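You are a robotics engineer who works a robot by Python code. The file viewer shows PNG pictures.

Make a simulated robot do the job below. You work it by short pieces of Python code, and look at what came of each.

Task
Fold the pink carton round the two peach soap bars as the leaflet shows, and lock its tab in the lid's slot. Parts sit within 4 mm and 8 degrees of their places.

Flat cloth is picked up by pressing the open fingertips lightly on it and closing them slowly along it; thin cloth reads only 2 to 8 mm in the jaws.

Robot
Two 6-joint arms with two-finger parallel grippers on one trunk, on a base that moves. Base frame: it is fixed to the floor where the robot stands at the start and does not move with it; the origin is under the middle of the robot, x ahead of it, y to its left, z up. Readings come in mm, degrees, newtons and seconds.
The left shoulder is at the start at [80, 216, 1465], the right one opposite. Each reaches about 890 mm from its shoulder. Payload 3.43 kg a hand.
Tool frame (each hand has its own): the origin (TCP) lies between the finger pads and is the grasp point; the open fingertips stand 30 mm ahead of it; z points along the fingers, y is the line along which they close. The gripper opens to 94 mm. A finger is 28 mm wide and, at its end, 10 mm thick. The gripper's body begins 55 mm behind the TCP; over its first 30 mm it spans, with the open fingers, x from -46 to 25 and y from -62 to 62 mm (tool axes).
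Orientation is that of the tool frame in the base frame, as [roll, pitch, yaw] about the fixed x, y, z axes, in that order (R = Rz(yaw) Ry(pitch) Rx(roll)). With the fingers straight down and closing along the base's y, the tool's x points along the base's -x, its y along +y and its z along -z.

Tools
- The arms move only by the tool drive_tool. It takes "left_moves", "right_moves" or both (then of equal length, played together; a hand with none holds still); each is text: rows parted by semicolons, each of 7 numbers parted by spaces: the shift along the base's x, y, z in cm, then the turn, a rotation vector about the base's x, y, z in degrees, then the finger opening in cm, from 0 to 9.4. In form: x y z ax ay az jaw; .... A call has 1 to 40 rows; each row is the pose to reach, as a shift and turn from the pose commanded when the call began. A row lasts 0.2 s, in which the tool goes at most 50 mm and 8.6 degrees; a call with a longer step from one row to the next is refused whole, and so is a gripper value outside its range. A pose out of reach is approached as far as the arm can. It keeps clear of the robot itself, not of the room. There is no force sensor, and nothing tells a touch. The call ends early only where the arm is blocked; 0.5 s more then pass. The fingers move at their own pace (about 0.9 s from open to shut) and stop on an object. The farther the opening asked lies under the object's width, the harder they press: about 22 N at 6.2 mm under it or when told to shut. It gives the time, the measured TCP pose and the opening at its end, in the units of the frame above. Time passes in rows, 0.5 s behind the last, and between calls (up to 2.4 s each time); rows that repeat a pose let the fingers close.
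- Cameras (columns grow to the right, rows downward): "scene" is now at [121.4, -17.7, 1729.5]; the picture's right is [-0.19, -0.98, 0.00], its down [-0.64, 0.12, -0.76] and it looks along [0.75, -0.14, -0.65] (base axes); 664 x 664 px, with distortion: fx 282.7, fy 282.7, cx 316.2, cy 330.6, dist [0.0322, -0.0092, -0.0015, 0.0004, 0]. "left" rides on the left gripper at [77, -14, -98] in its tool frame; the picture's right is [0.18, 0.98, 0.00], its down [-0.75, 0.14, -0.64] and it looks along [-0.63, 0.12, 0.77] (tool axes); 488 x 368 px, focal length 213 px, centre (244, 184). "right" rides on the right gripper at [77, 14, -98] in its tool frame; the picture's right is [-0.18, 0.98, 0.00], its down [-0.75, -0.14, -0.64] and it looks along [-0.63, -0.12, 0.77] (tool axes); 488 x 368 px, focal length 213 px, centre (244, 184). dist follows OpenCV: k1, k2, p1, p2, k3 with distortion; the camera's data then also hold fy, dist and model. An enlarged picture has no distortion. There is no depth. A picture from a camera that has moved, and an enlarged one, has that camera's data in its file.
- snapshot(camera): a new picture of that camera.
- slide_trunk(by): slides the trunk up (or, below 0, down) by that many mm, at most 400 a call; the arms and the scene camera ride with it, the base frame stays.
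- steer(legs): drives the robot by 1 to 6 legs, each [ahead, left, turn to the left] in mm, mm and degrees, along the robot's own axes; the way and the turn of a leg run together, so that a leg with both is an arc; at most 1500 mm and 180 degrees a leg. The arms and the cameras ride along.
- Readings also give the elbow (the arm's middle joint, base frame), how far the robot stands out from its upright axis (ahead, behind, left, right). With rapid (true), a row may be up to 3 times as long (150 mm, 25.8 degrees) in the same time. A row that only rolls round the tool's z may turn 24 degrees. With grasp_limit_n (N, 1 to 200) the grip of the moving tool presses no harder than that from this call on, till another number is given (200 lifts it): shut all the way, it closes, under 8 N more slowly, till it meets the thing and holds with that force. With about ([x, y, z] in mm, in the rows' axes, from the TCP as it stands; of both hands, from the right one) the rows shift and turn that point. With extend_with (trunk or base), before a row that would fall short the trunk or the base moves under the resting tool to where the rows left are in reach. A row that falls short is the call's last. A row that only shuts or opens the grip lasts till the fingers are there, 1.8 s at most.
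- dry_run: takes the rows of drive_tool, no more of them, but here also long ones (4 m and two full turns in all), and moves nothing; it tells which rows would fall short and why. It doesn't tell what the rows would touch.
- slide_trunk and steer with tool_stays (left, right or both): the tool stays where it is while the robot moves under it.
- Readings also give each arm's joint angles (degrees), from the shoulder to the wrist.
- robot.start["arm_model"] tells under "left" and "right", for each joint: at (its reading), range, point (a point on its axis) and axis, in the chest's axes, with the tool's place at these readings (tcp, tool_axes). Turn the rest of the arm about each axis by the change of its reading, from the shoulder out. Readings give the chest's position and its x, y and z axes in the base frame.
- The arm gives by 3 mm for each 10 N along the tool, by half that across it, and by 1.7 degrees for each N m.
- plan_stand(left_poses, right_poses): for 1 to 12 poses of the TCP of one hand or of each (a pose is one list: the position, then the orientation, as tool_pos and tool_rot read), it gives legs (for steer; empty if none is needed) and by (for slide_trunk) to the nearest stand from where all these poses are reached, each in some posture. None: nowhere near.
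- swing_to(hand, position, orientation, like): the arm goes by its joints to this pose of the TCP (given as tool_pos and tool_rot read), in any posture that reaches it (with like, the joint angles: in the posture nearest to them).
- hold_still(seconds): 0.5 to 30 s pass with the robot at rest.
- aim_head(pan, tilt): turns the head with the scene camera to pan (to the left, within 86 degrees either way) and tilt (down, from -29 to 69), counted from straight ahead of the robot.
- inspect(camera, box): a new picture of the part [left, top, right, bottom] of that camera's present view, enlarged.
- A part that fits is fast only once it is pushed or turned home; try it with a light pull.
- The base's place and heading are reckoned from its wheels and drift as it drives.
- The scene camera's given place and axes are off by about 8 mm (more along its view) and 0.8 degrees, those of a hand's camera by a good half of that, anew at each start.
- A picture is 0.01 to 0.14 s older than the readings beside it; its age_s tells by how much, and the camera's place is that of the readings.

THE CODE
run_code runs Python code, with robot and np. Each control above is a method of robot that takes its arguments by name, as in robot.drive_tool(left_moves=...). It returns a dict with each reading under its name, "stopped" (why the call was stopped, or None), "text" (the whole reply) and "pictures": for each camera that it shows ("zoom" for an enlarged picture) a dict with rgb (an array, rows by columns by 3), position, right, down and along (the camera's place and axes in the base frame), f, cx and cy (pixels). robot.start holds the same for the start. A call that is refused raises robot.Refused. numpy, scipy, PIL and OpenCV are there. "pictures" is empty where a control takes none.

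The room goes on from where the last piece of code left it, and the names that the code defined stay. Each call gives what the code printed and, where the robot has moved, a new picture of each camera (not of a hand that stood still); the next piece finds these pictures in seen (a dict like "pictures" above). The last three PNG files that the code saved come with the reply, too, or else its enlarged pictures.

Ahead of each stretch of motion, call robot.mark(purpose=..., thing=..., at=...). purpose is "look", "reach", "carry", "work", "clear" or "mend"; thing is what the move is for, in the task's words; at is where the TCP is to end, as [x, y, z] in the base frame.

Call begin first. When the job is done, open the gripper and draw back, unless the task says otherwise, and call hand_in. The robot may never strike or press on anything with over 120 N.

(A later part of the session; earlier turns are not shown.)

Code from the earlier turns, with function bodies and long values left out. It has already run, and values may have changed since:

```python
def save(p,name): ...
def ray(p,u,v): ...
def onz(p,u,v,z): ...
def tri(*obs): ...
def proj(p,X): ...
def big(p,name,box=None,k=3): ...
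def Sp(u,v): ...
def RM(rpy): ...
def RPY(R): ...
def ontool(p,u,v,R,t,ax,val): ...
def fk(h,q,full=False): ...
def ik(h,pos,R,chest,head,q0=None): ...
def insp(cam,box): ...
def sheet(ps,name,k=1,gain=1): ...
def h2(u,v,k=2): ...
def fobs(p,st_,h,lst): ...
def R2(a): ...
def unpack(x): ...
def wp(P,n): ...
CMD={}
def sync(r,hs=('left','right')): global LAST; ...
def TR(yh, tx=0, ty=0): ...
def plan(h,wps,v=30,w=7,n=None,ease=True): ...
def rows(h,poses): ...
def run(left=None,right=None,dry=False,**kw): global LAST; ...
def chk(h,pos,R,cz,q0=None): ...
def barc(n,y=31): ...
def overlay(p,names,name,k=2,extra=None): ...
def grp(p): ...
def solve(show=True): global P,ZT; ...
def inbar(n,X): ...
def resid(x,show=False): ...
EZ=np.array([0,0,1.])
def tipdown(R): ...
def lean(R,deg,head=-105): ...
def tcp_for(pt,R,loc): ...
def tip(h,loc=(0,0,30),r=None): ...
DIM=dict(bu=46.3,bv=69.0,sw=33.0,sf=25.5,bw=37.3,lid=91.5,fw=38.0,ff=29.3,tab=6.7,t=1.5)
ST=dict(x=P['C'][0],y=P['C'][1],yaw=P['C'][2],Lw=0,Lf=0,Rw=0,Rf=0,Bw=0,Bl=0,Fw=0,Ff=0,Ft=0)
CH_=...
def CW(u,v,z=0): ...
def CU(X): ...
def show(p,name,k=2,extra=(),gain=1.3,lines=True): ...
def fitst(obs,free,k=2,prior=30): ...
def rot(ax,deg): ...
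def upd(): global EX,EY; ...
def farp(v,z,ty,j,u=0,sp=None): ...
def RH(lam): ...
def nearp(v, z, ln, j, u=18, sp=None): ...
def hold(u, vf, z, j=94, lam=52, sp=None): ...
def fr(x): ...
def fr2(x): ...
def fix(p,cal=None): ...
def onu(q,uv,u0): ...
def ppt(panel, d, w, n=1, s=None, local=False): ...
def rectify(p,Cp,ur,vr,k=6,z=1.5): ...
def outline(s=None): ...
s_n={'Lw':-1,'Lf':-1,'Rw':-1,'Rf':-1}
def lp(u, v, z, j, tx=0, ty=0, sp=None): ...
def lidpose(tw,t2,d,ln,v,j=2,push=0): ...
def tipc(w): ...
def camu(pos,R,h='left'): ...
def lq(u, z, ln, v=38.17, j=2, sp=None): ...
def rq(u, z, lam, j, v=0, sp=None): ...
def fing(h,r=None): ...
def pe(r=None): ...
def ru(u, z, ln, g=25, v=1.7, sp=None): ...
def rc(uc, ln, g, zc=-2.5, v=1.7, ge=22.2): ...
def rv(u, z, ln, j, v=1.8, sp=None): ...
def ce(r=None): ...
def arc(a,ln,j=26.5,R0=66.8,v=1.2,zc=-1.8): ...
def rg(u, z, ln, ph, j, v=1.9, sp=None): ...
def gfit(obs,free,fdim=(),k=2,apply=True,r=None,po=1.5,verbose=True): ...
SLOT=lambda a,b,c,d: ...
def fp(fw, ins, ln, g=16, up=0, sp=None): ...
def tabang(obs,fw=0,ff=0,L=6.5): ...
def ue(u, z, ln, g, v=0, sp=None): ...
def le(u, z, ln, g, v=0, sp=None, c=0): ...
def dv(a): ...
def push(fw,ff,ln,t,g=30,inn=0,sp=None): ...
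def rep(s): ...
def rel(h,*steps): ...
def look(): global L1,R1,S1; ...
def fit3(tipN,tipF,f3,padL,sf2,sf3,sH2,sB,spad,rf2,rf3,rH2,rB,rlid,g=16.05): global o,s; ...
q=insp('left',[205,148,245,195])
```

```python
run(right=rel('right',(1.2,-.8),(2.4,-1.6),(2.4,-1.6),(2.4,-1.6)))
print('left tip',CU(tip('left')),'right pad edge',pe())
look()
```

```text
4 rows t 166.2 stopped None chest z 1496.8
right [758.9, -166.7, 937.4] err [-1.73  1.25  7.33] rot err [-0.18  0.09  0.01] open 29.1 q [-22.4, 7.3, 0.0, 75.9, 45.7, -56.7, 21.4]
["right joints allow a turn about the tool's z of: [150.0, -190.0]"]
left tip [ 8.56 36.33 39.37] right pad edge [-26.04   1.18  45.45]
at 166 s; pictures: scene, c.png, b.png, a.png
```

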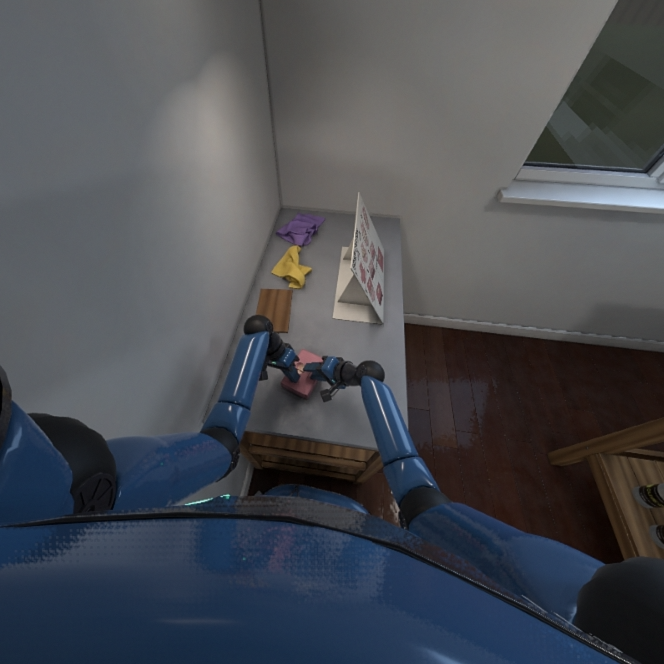

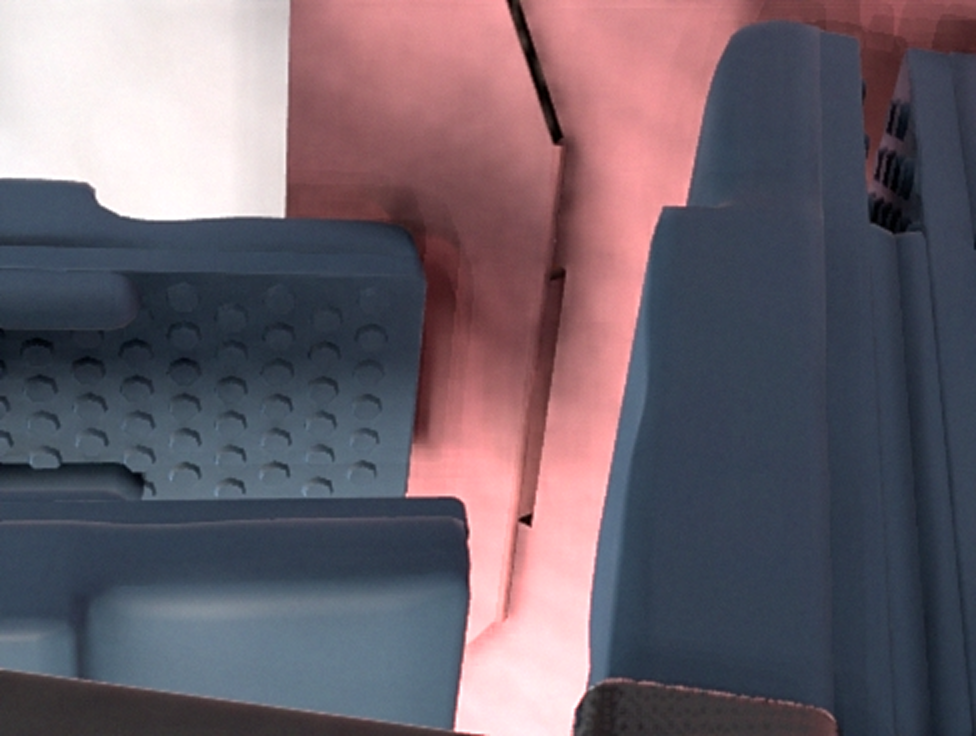

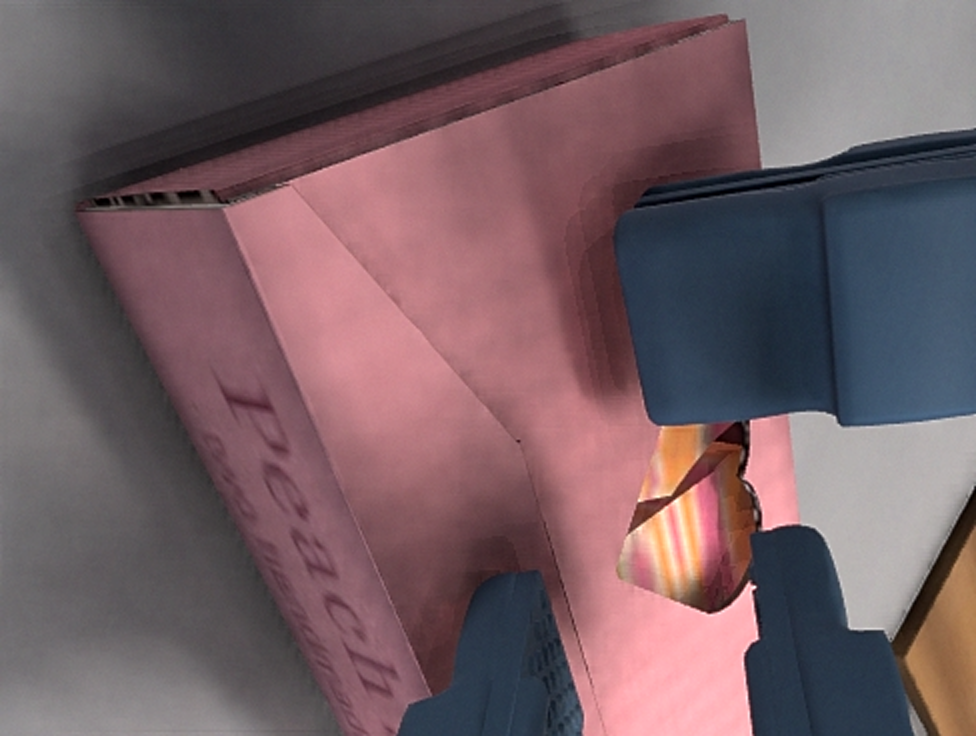

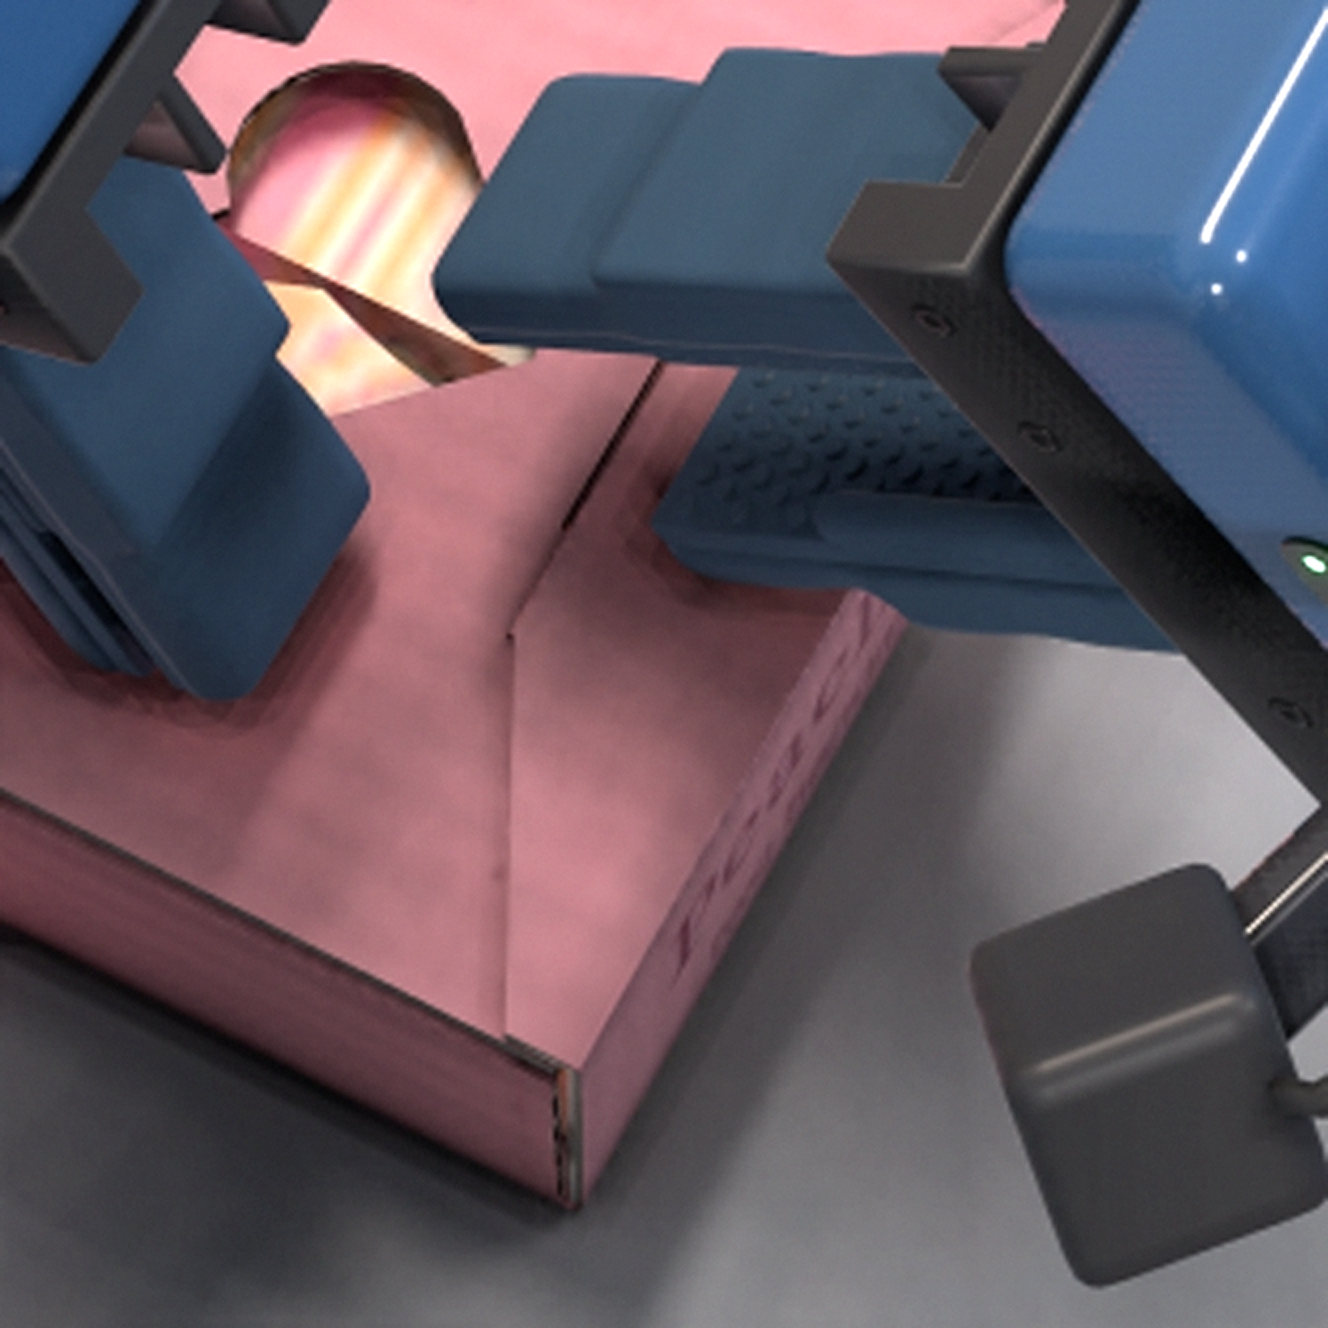

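```python
robot.mark(purpose='clear',thing='tab of the pink carton',at=(CMD['right'][0]+EZ*8).round().tolist())
run(right=rel('right',(-.3,2),(-.8,5),(-1,8)))
print('left tip',CU(tip('left')),'right pad edge',pe())
look()
```

```text
3 rows t 167.4 stopped None chest z 1497.2
right [760.0, -167.3, 940.1] err [0.25 0.18 2.03] rot err [-0.18  0.09  0.01] open 29.8 q [-22.6, 7.1, 0.0, 76.7, 45.5, -57.0, 22.0]
["right joints allow a turn about the tool's z of: [150.0, -190.0]"]
left tip [ 8.91 36.3  39.24] right pad edge [-25.01   1.17  47.89]
at 167 s; pictures: scene, c.png, b.png, a.png
```

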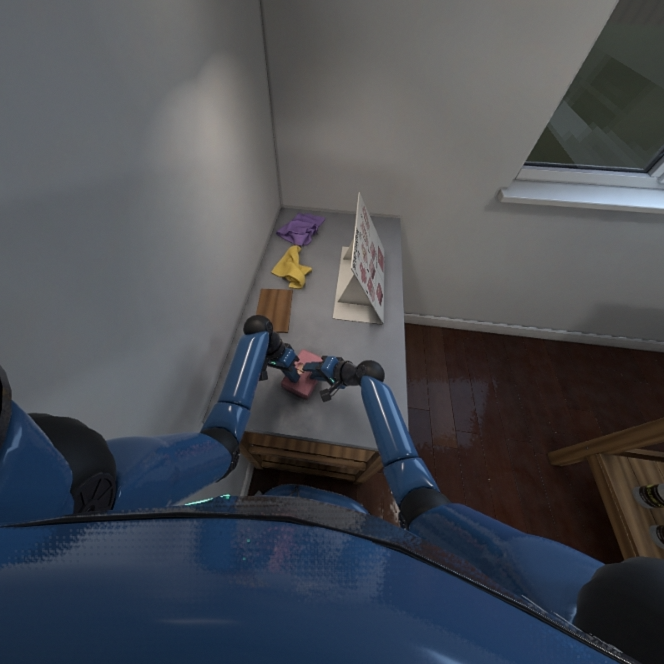

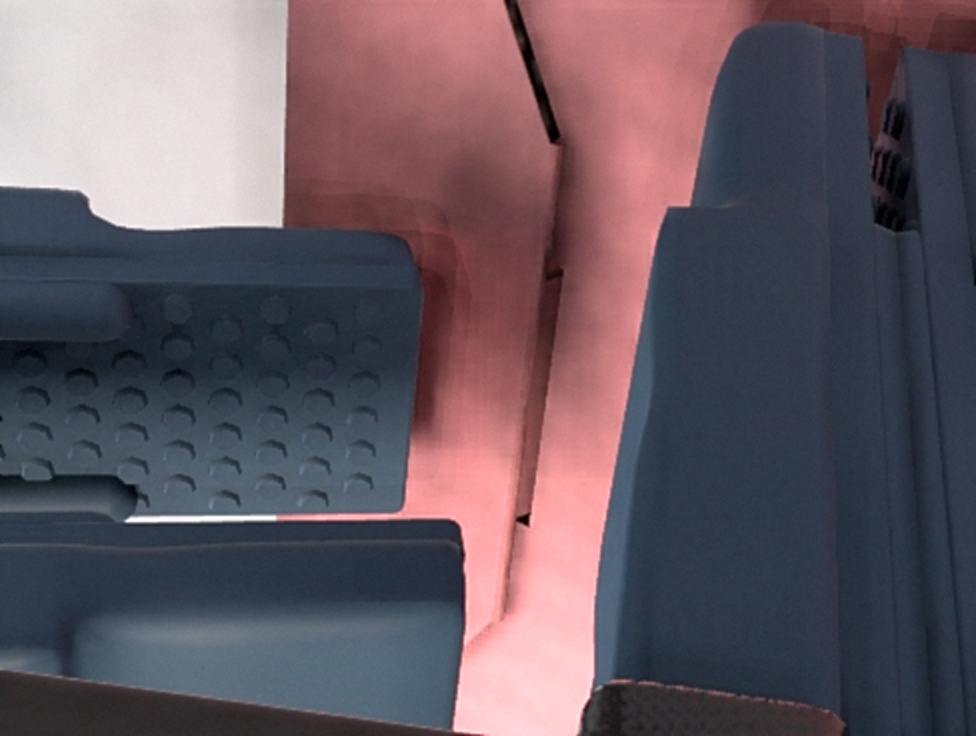

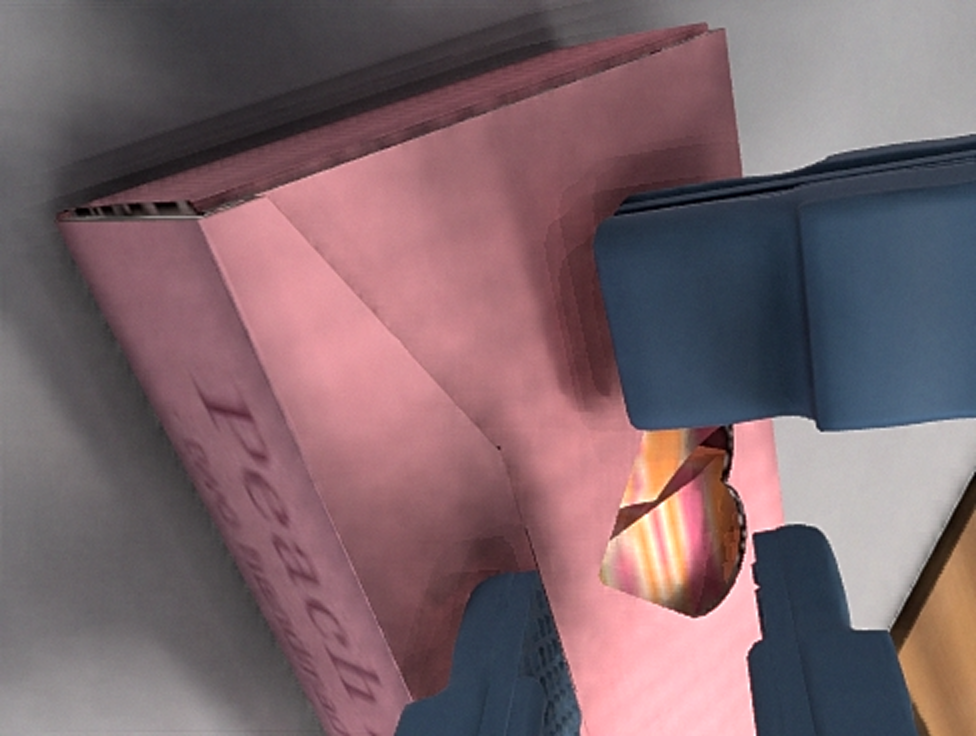

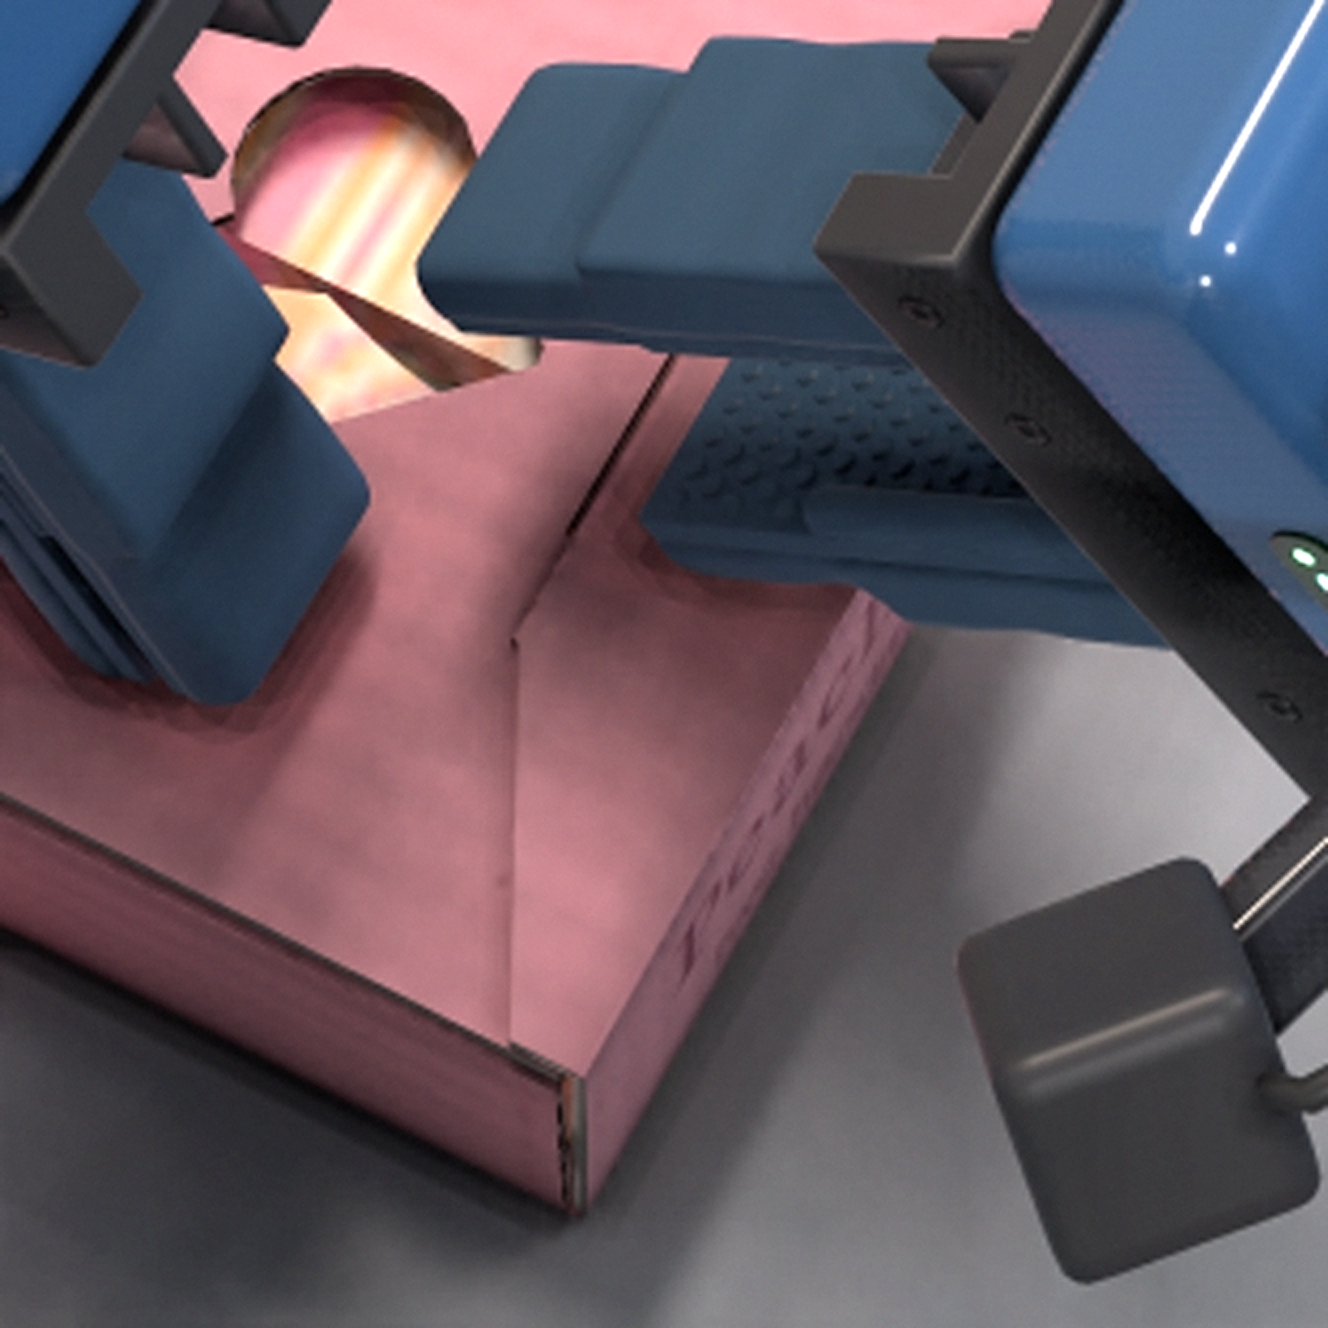

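```python
robot.mark(purpose='clear',thing='lid of the pink carton',at=(CMD['left'][0]+EZ*12).round().tolist())
run(left=rel('left',(0,2),(0,6),(0,12)),right=rel('right',(-1,1),(-3,4),(-5,7)))
print('left tip',CU(tip('left')),'right pad edge',pe())
L1=insp('left',[150,50,400,240]);show(L1,'c.png',gain=1.8,lines=False)
R1=insp('right',[100,10,320,190]);show(R1,'b.png',gain=1.6,lines=False)
S1=insp('scene',[276,346,336,406]);show(S1,'a.png',gain=1.5,lines=False)
```

```text
3 rows t 169.1 stopped None chest z 1496.5
left [830.5, -164.2, 937.8] err [-1.11 -0.49 -0.18] rot err [-0.04  0.14 -0.35] open 2.2 q [3.5, 9.2, 0.0, 83.3, 24.9, -100.7, -16.7]
right [754.0, -166.3, 945.1] err [-1.34 -1.18  0.03] rot err [-0.26  0.14 -0.09] open 29.8 q [-21.9, 6.2, 0.0, 79.3, 45.0, -58.6, 22.9]
["left joints allow a turn about the tool's z of: [150.0, -180.0]", "right joints allow a turn about the tool's z of: [150.0, -190.0]"]
left tip [ 9.11 37.25 49.34] right pad edge [-30.77  -0.85  52.89]
at 169 s; pictures: scene, right, left, c.png, b.png, a.png
```

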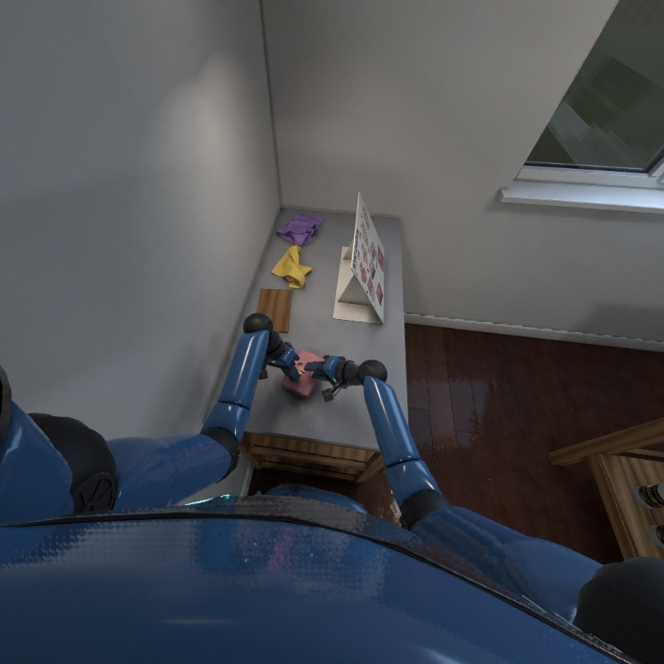

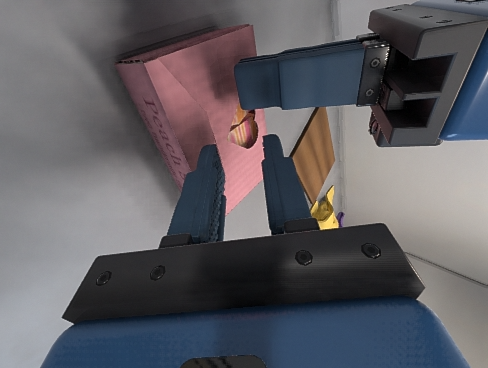

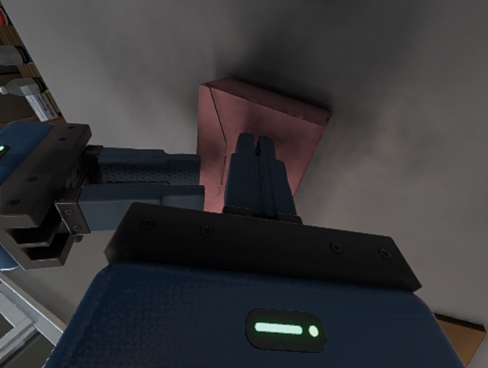

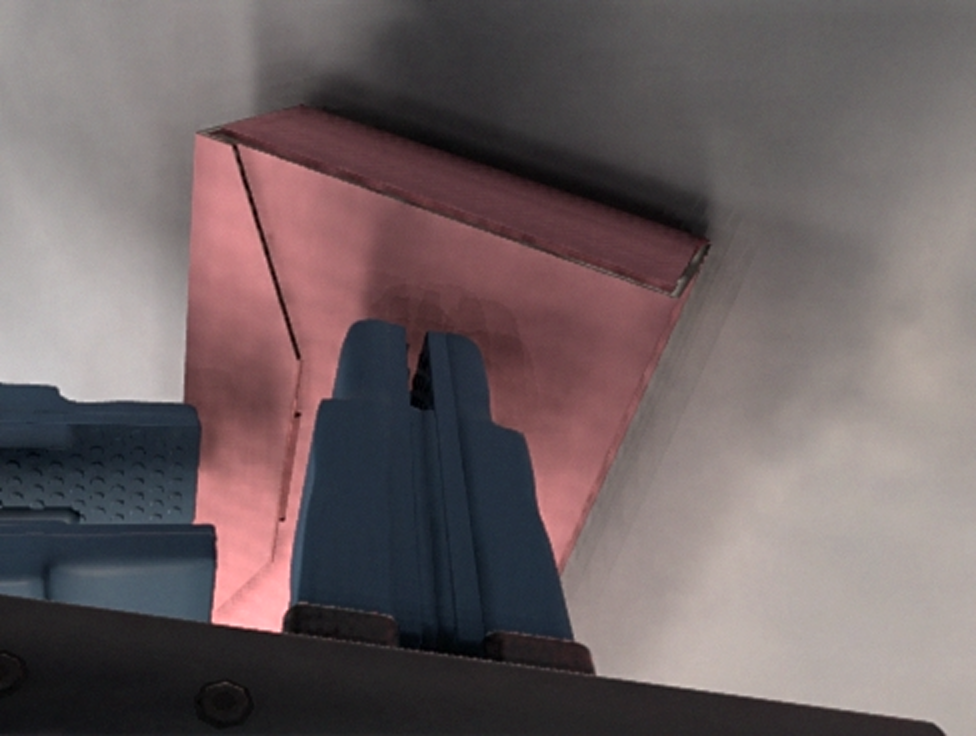

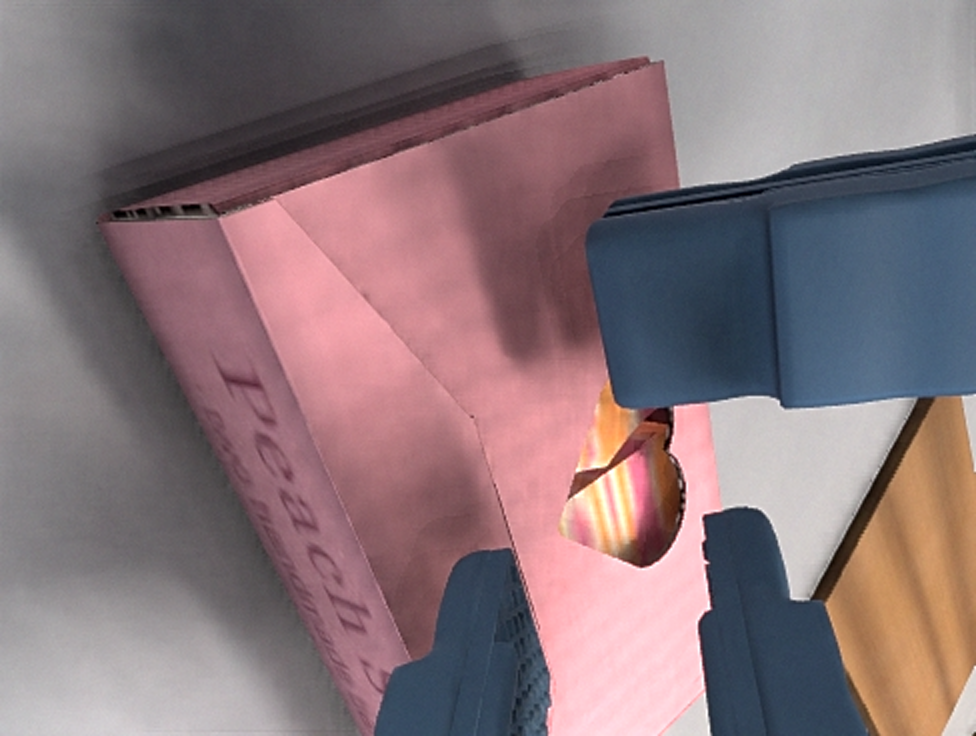

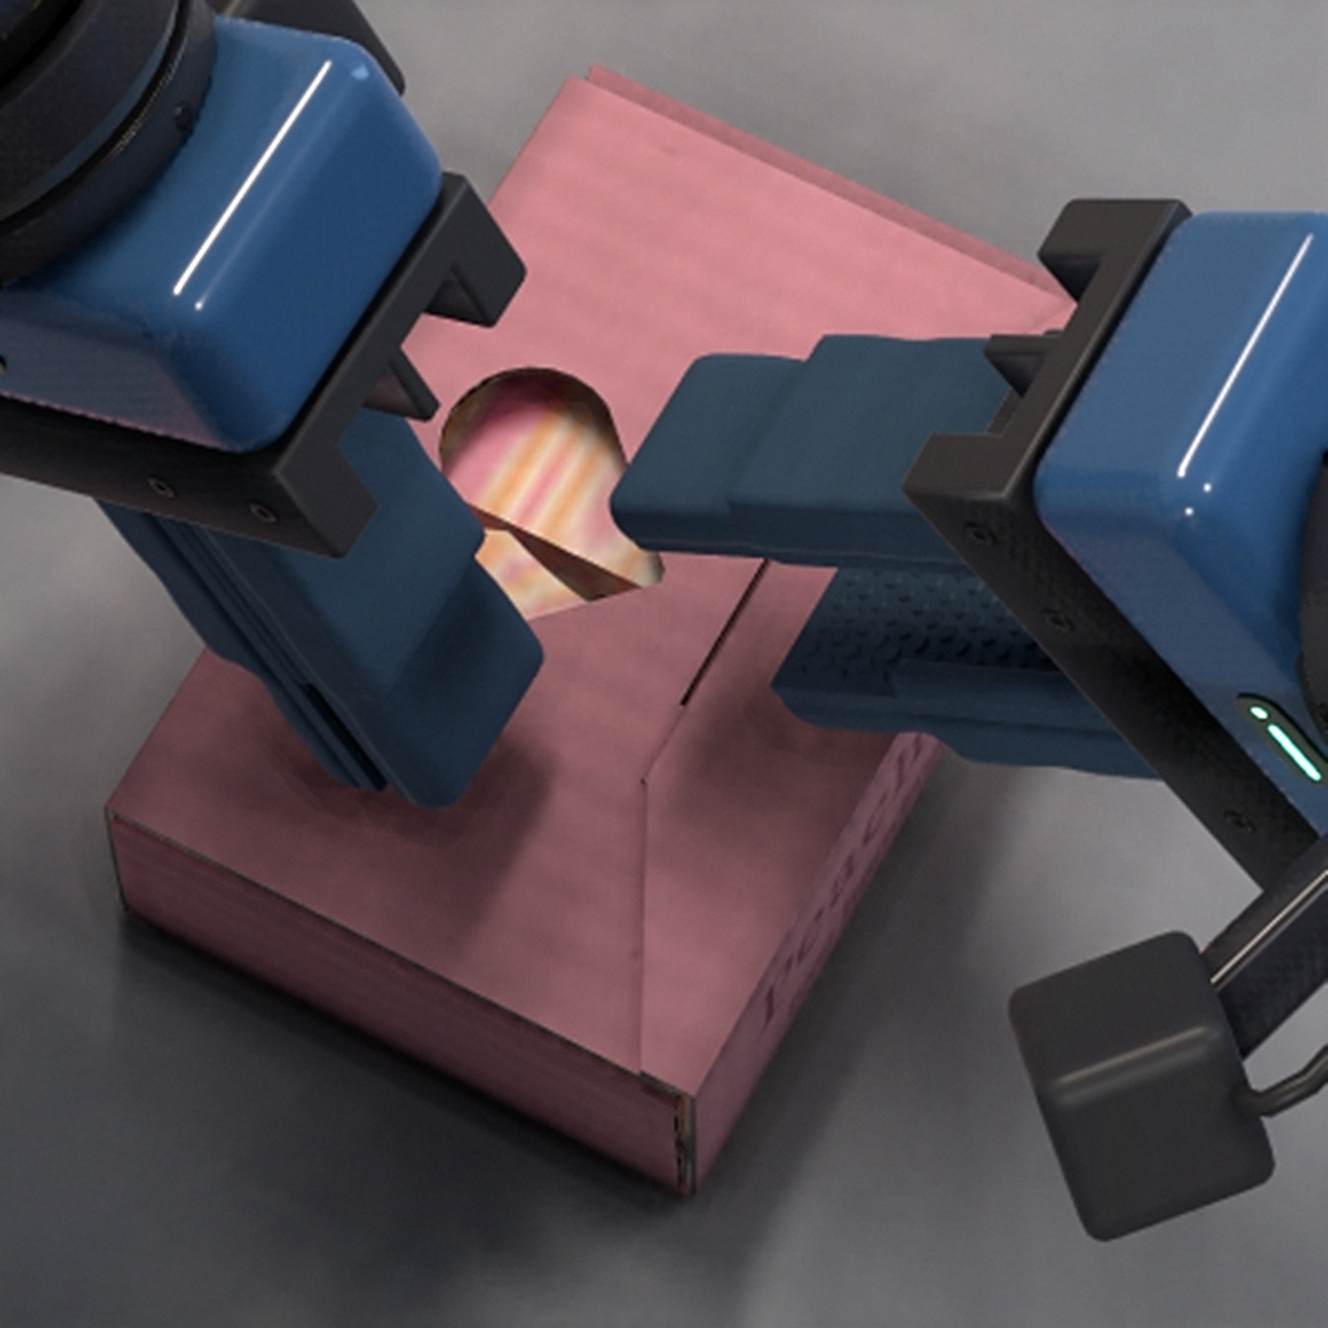

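```python
print(ST, DIM)
print(CMD)
z=insp('scene',[276,346,336,406])
show(z,'a.png')
```

```text
{'x': 793.2808691868624, 'y': -186.52171887749728, 'yaw': -28.11191886850919, 'Lw': 92, 'Lf': 88, 'Rw': 90, 'Rf': 90, 'Bw': 92.94371156527532, 'Bl': 87.23910794110334, 'Fw': 85.5, 'Ff': 74, 'Ft': 70} {'bu': 47.5, 'bv': 69.0, 'sw': 33.3, 'sf': 25.1, 'bw': np.float64(35.39028078762443), 'lid': 92.3, 'fw': np.float64(38.12954265576884), 'ff': np.float64(28.781084238262753), 'tab': np.float64(6.5073443098494845), 't': 1.5}
{'left': [array([ 831.61, -163.71,  937.98]), array([[ 0.47,  0.79, -0.39],
       [ 0.88, -0.42,  0.21],
       [ 0.  , -0.44, -0.9 ]]), np.float64(2.0)], 'right': [array([ 755.34, -165.12,  945.07]), array([[ 0.47,  0.57,  0.68],
       [ 0.88, -0.3 , -0.36],
       [ 0.  ,  0.77, -0.64]]), 30]}
at 169 s; pictures: a.png
```

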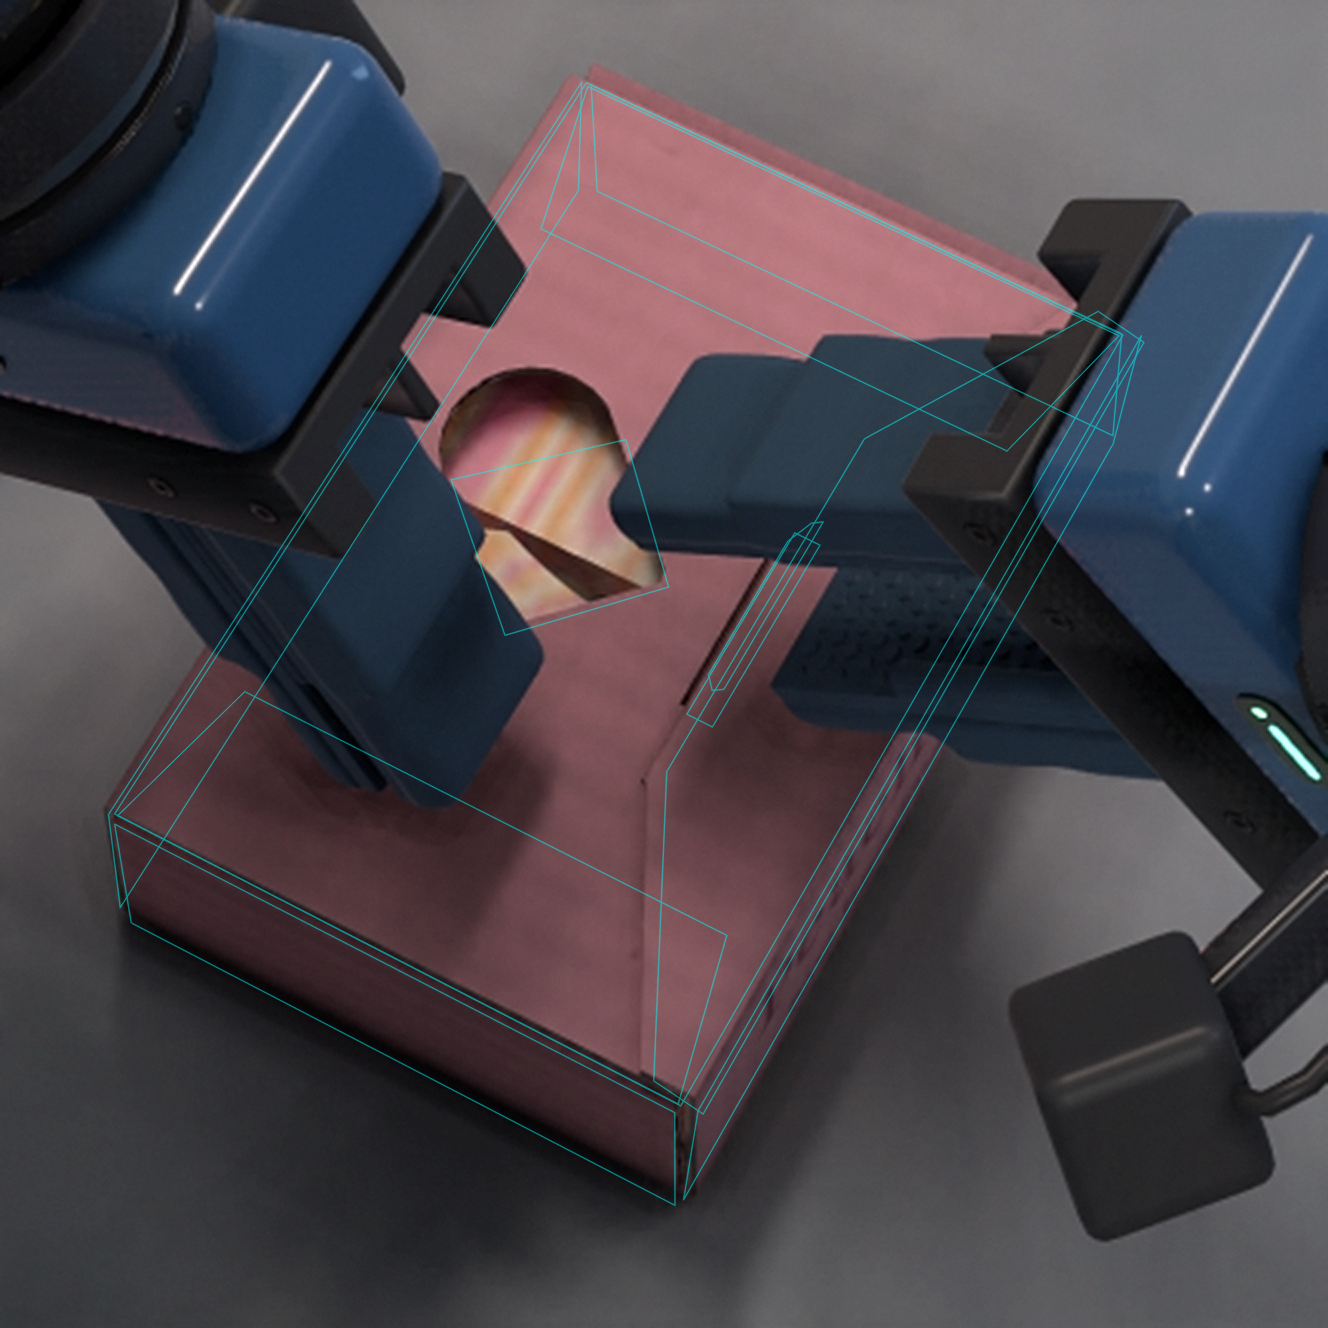

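```python
S=insp('scene',[296,345,332,368]);show(S,'a.png',gain=1.5,lines=False)
l=robot.snapshot(camera='left')['pictures']['left'];l['cam']='left';show(l,'b.png',k=2,gain=1.6,lines=False)
r=robot.snapshot(camera='right')['pictures']['right'];r['cam']='right';show(r,'c.png',k=2,gain=1.6,lines=False)
print(S['rgb'].shape,S['f'])
```

```text
(664, 664, 3) 4340.1
at 169 s; pictures: a.png, b.png, c.png
```

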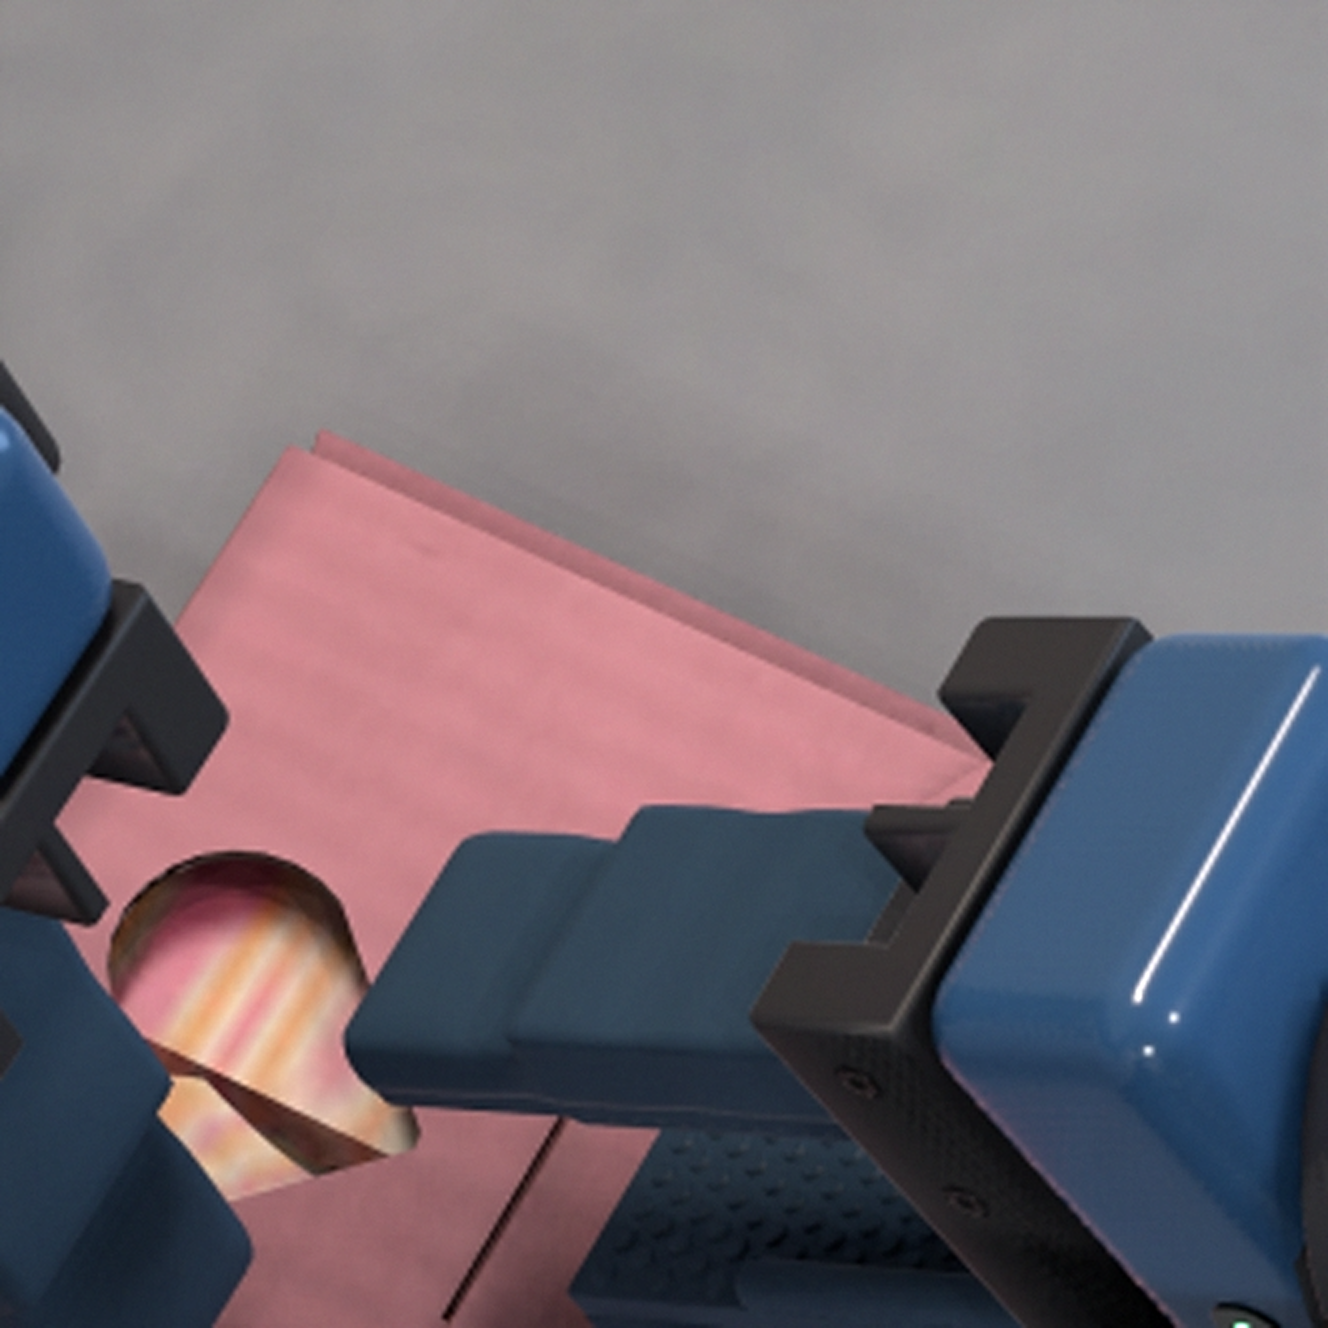

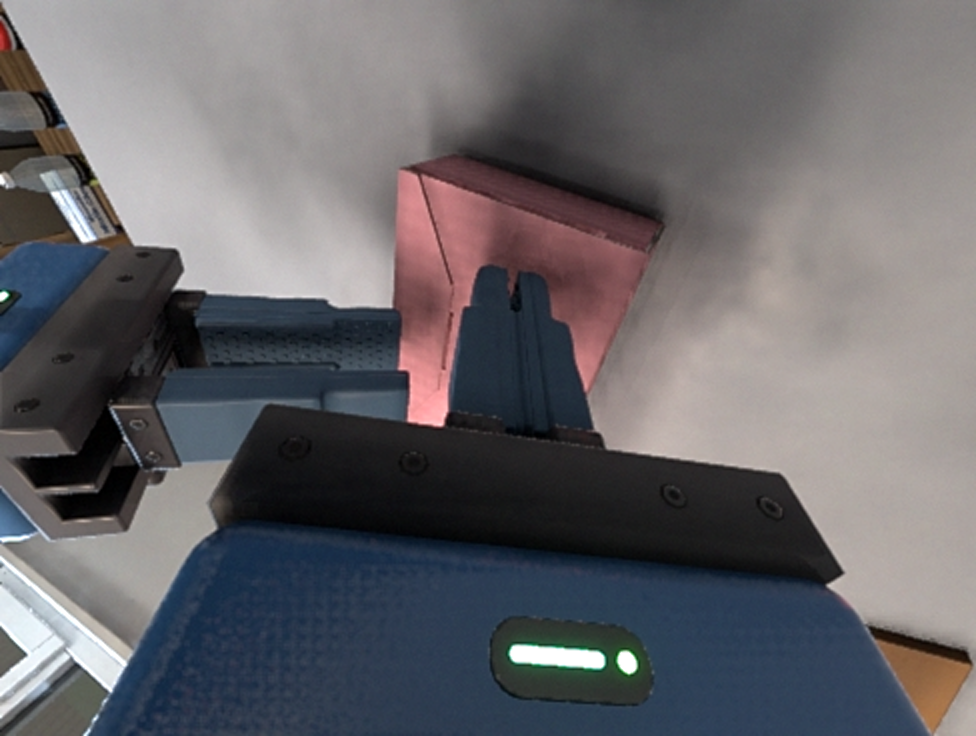

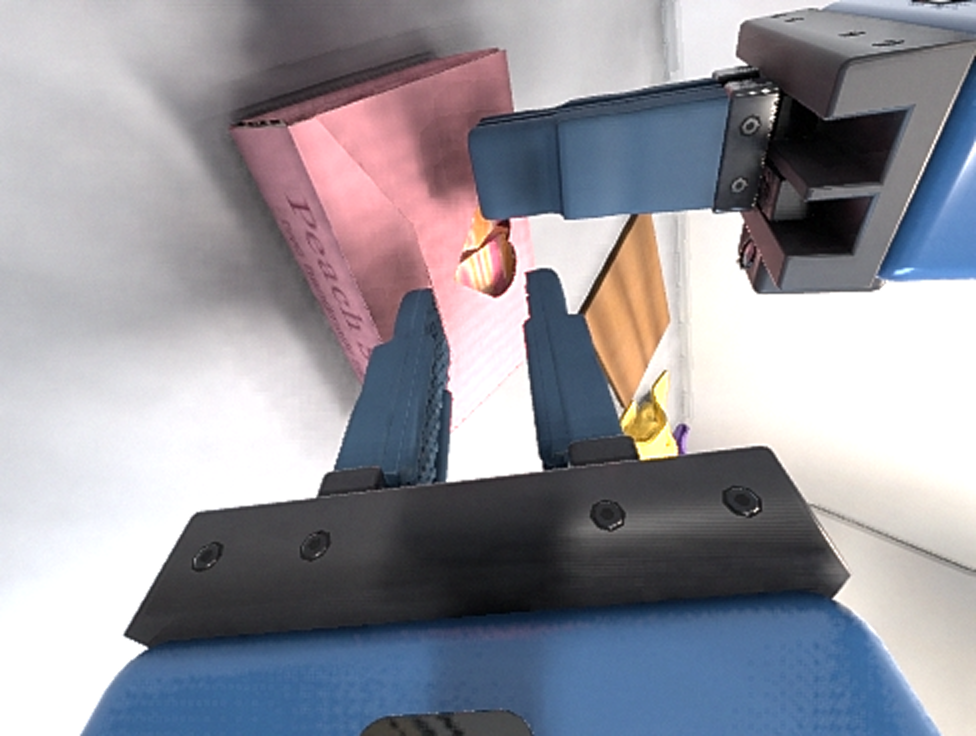

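```python
S=insp('scene',[302,354,316,366]);show(S,'a.png',gain=1.5,lines=False)
q=fix(S);print('scene cam in carton frame',CU(q['position']),S['f'])
Rz=insp('right',[205,160,285,230]);show(Rz,'b.png',gain=1.0,lines=False)
print('right cam',CU(fix(Rz)['position']))
Lz=insp('left',[190,65,345,150]);show(Lz,'c.png',gain=1.9,lines=False)
print('left cam',CU(fix(Lz)['position']))
print(CH_, s_n)
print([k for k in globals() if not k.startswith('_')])
```

```text
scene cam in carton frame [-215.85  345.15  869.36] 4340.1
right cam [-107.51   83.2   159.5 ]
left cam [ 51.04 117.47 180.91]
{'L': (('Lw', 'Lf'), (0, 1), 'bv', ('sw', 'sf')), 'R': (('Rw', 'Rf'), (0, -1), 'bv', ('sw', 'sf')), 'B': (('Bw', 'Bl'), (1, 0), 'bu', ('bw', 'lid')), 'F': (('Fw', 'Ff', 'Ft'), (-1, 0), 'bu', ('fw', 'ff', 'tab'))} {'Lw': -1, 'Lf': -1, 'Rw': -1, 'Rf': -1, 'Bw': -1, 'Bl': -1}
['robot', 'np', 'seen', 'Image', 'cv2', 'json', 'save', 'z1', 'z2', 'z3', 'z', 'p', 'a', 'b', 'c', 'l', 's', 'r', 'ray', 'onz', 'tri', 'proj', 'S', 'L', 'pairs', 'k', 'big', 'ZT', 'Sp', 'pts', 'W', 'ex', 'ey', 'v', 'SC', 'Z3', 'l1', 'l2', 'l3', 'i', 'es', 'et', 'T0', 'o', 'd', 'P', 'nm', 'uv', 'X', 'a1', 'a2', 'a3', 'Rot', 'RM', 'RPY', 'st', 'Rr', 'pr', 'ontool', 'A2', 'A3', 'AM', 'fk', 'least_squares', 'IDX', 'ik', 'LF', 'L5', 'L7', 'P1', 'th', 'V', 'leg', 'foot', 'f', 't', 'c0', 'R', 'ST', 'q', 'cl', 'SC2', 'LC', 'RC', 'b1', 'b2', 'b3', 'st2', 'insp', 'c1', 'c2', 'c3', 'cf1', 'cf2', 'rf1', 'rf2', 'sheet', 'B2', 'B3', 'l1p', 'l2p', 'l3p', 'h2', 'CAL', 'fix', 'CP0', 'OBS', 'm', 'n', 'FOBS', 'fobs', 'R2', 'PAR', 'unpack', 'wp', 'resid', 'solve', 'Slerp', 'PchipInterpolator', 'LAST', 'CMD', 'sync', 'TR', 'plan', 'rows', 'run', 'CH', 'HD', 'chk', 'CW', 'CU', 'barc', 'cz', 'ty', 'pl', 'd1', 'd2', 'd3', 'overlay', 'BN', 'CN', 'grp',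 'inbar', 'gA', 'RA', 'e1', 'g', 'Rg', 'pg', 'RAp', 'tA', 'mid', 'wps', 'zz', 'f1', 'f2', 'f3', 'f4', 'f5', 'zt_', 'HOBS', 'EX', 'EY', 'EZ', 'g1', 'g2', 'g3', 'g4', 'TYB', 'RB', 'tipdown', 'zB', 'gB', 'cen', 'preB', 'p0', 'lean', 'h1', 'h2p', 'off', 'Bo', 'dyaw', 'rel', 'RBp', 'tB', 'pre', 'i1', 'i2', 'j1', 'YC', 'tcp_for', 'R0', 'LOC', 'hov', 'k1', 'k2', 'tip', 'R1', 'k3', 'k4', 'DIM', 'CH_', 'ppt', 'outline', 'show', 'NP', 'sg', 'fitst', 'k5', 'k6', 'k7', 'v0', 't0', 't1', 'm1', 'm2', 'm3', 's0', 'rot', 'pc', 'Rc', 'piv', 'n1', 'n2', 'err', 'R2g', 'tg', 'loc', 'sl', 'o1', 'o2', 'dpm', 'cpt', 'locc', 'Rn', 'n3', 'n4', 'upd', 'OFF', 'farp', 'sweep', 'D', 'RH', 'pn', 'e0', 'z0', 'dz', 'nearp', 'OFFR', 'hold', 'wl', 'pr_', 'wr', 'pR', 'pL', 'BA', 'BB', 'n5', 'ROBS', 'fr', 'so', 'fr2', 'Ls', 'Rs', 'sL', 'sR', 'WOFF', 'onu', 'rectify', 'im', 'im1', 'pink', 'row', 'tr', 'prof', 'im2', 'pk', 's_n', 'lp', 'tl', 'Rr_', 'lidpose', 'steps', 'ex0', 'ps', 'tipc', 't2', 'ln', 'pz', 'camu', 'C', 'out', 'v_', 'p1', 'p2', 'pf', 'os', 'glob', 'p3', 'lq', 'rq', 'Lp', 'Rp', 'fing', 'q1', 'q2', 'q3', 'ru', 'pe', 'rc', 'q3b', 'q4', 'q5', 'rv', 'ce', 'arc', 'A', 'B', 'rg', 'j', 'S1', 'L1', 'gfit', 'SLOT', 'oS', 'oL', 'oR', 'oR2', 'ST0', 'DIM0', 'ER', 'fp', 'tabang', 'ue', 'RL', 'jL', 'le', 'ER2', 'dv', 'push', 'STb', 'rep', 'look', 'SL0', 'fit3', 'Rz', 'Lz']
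at 169 s; pictures: a.png, b.png, c.png
```

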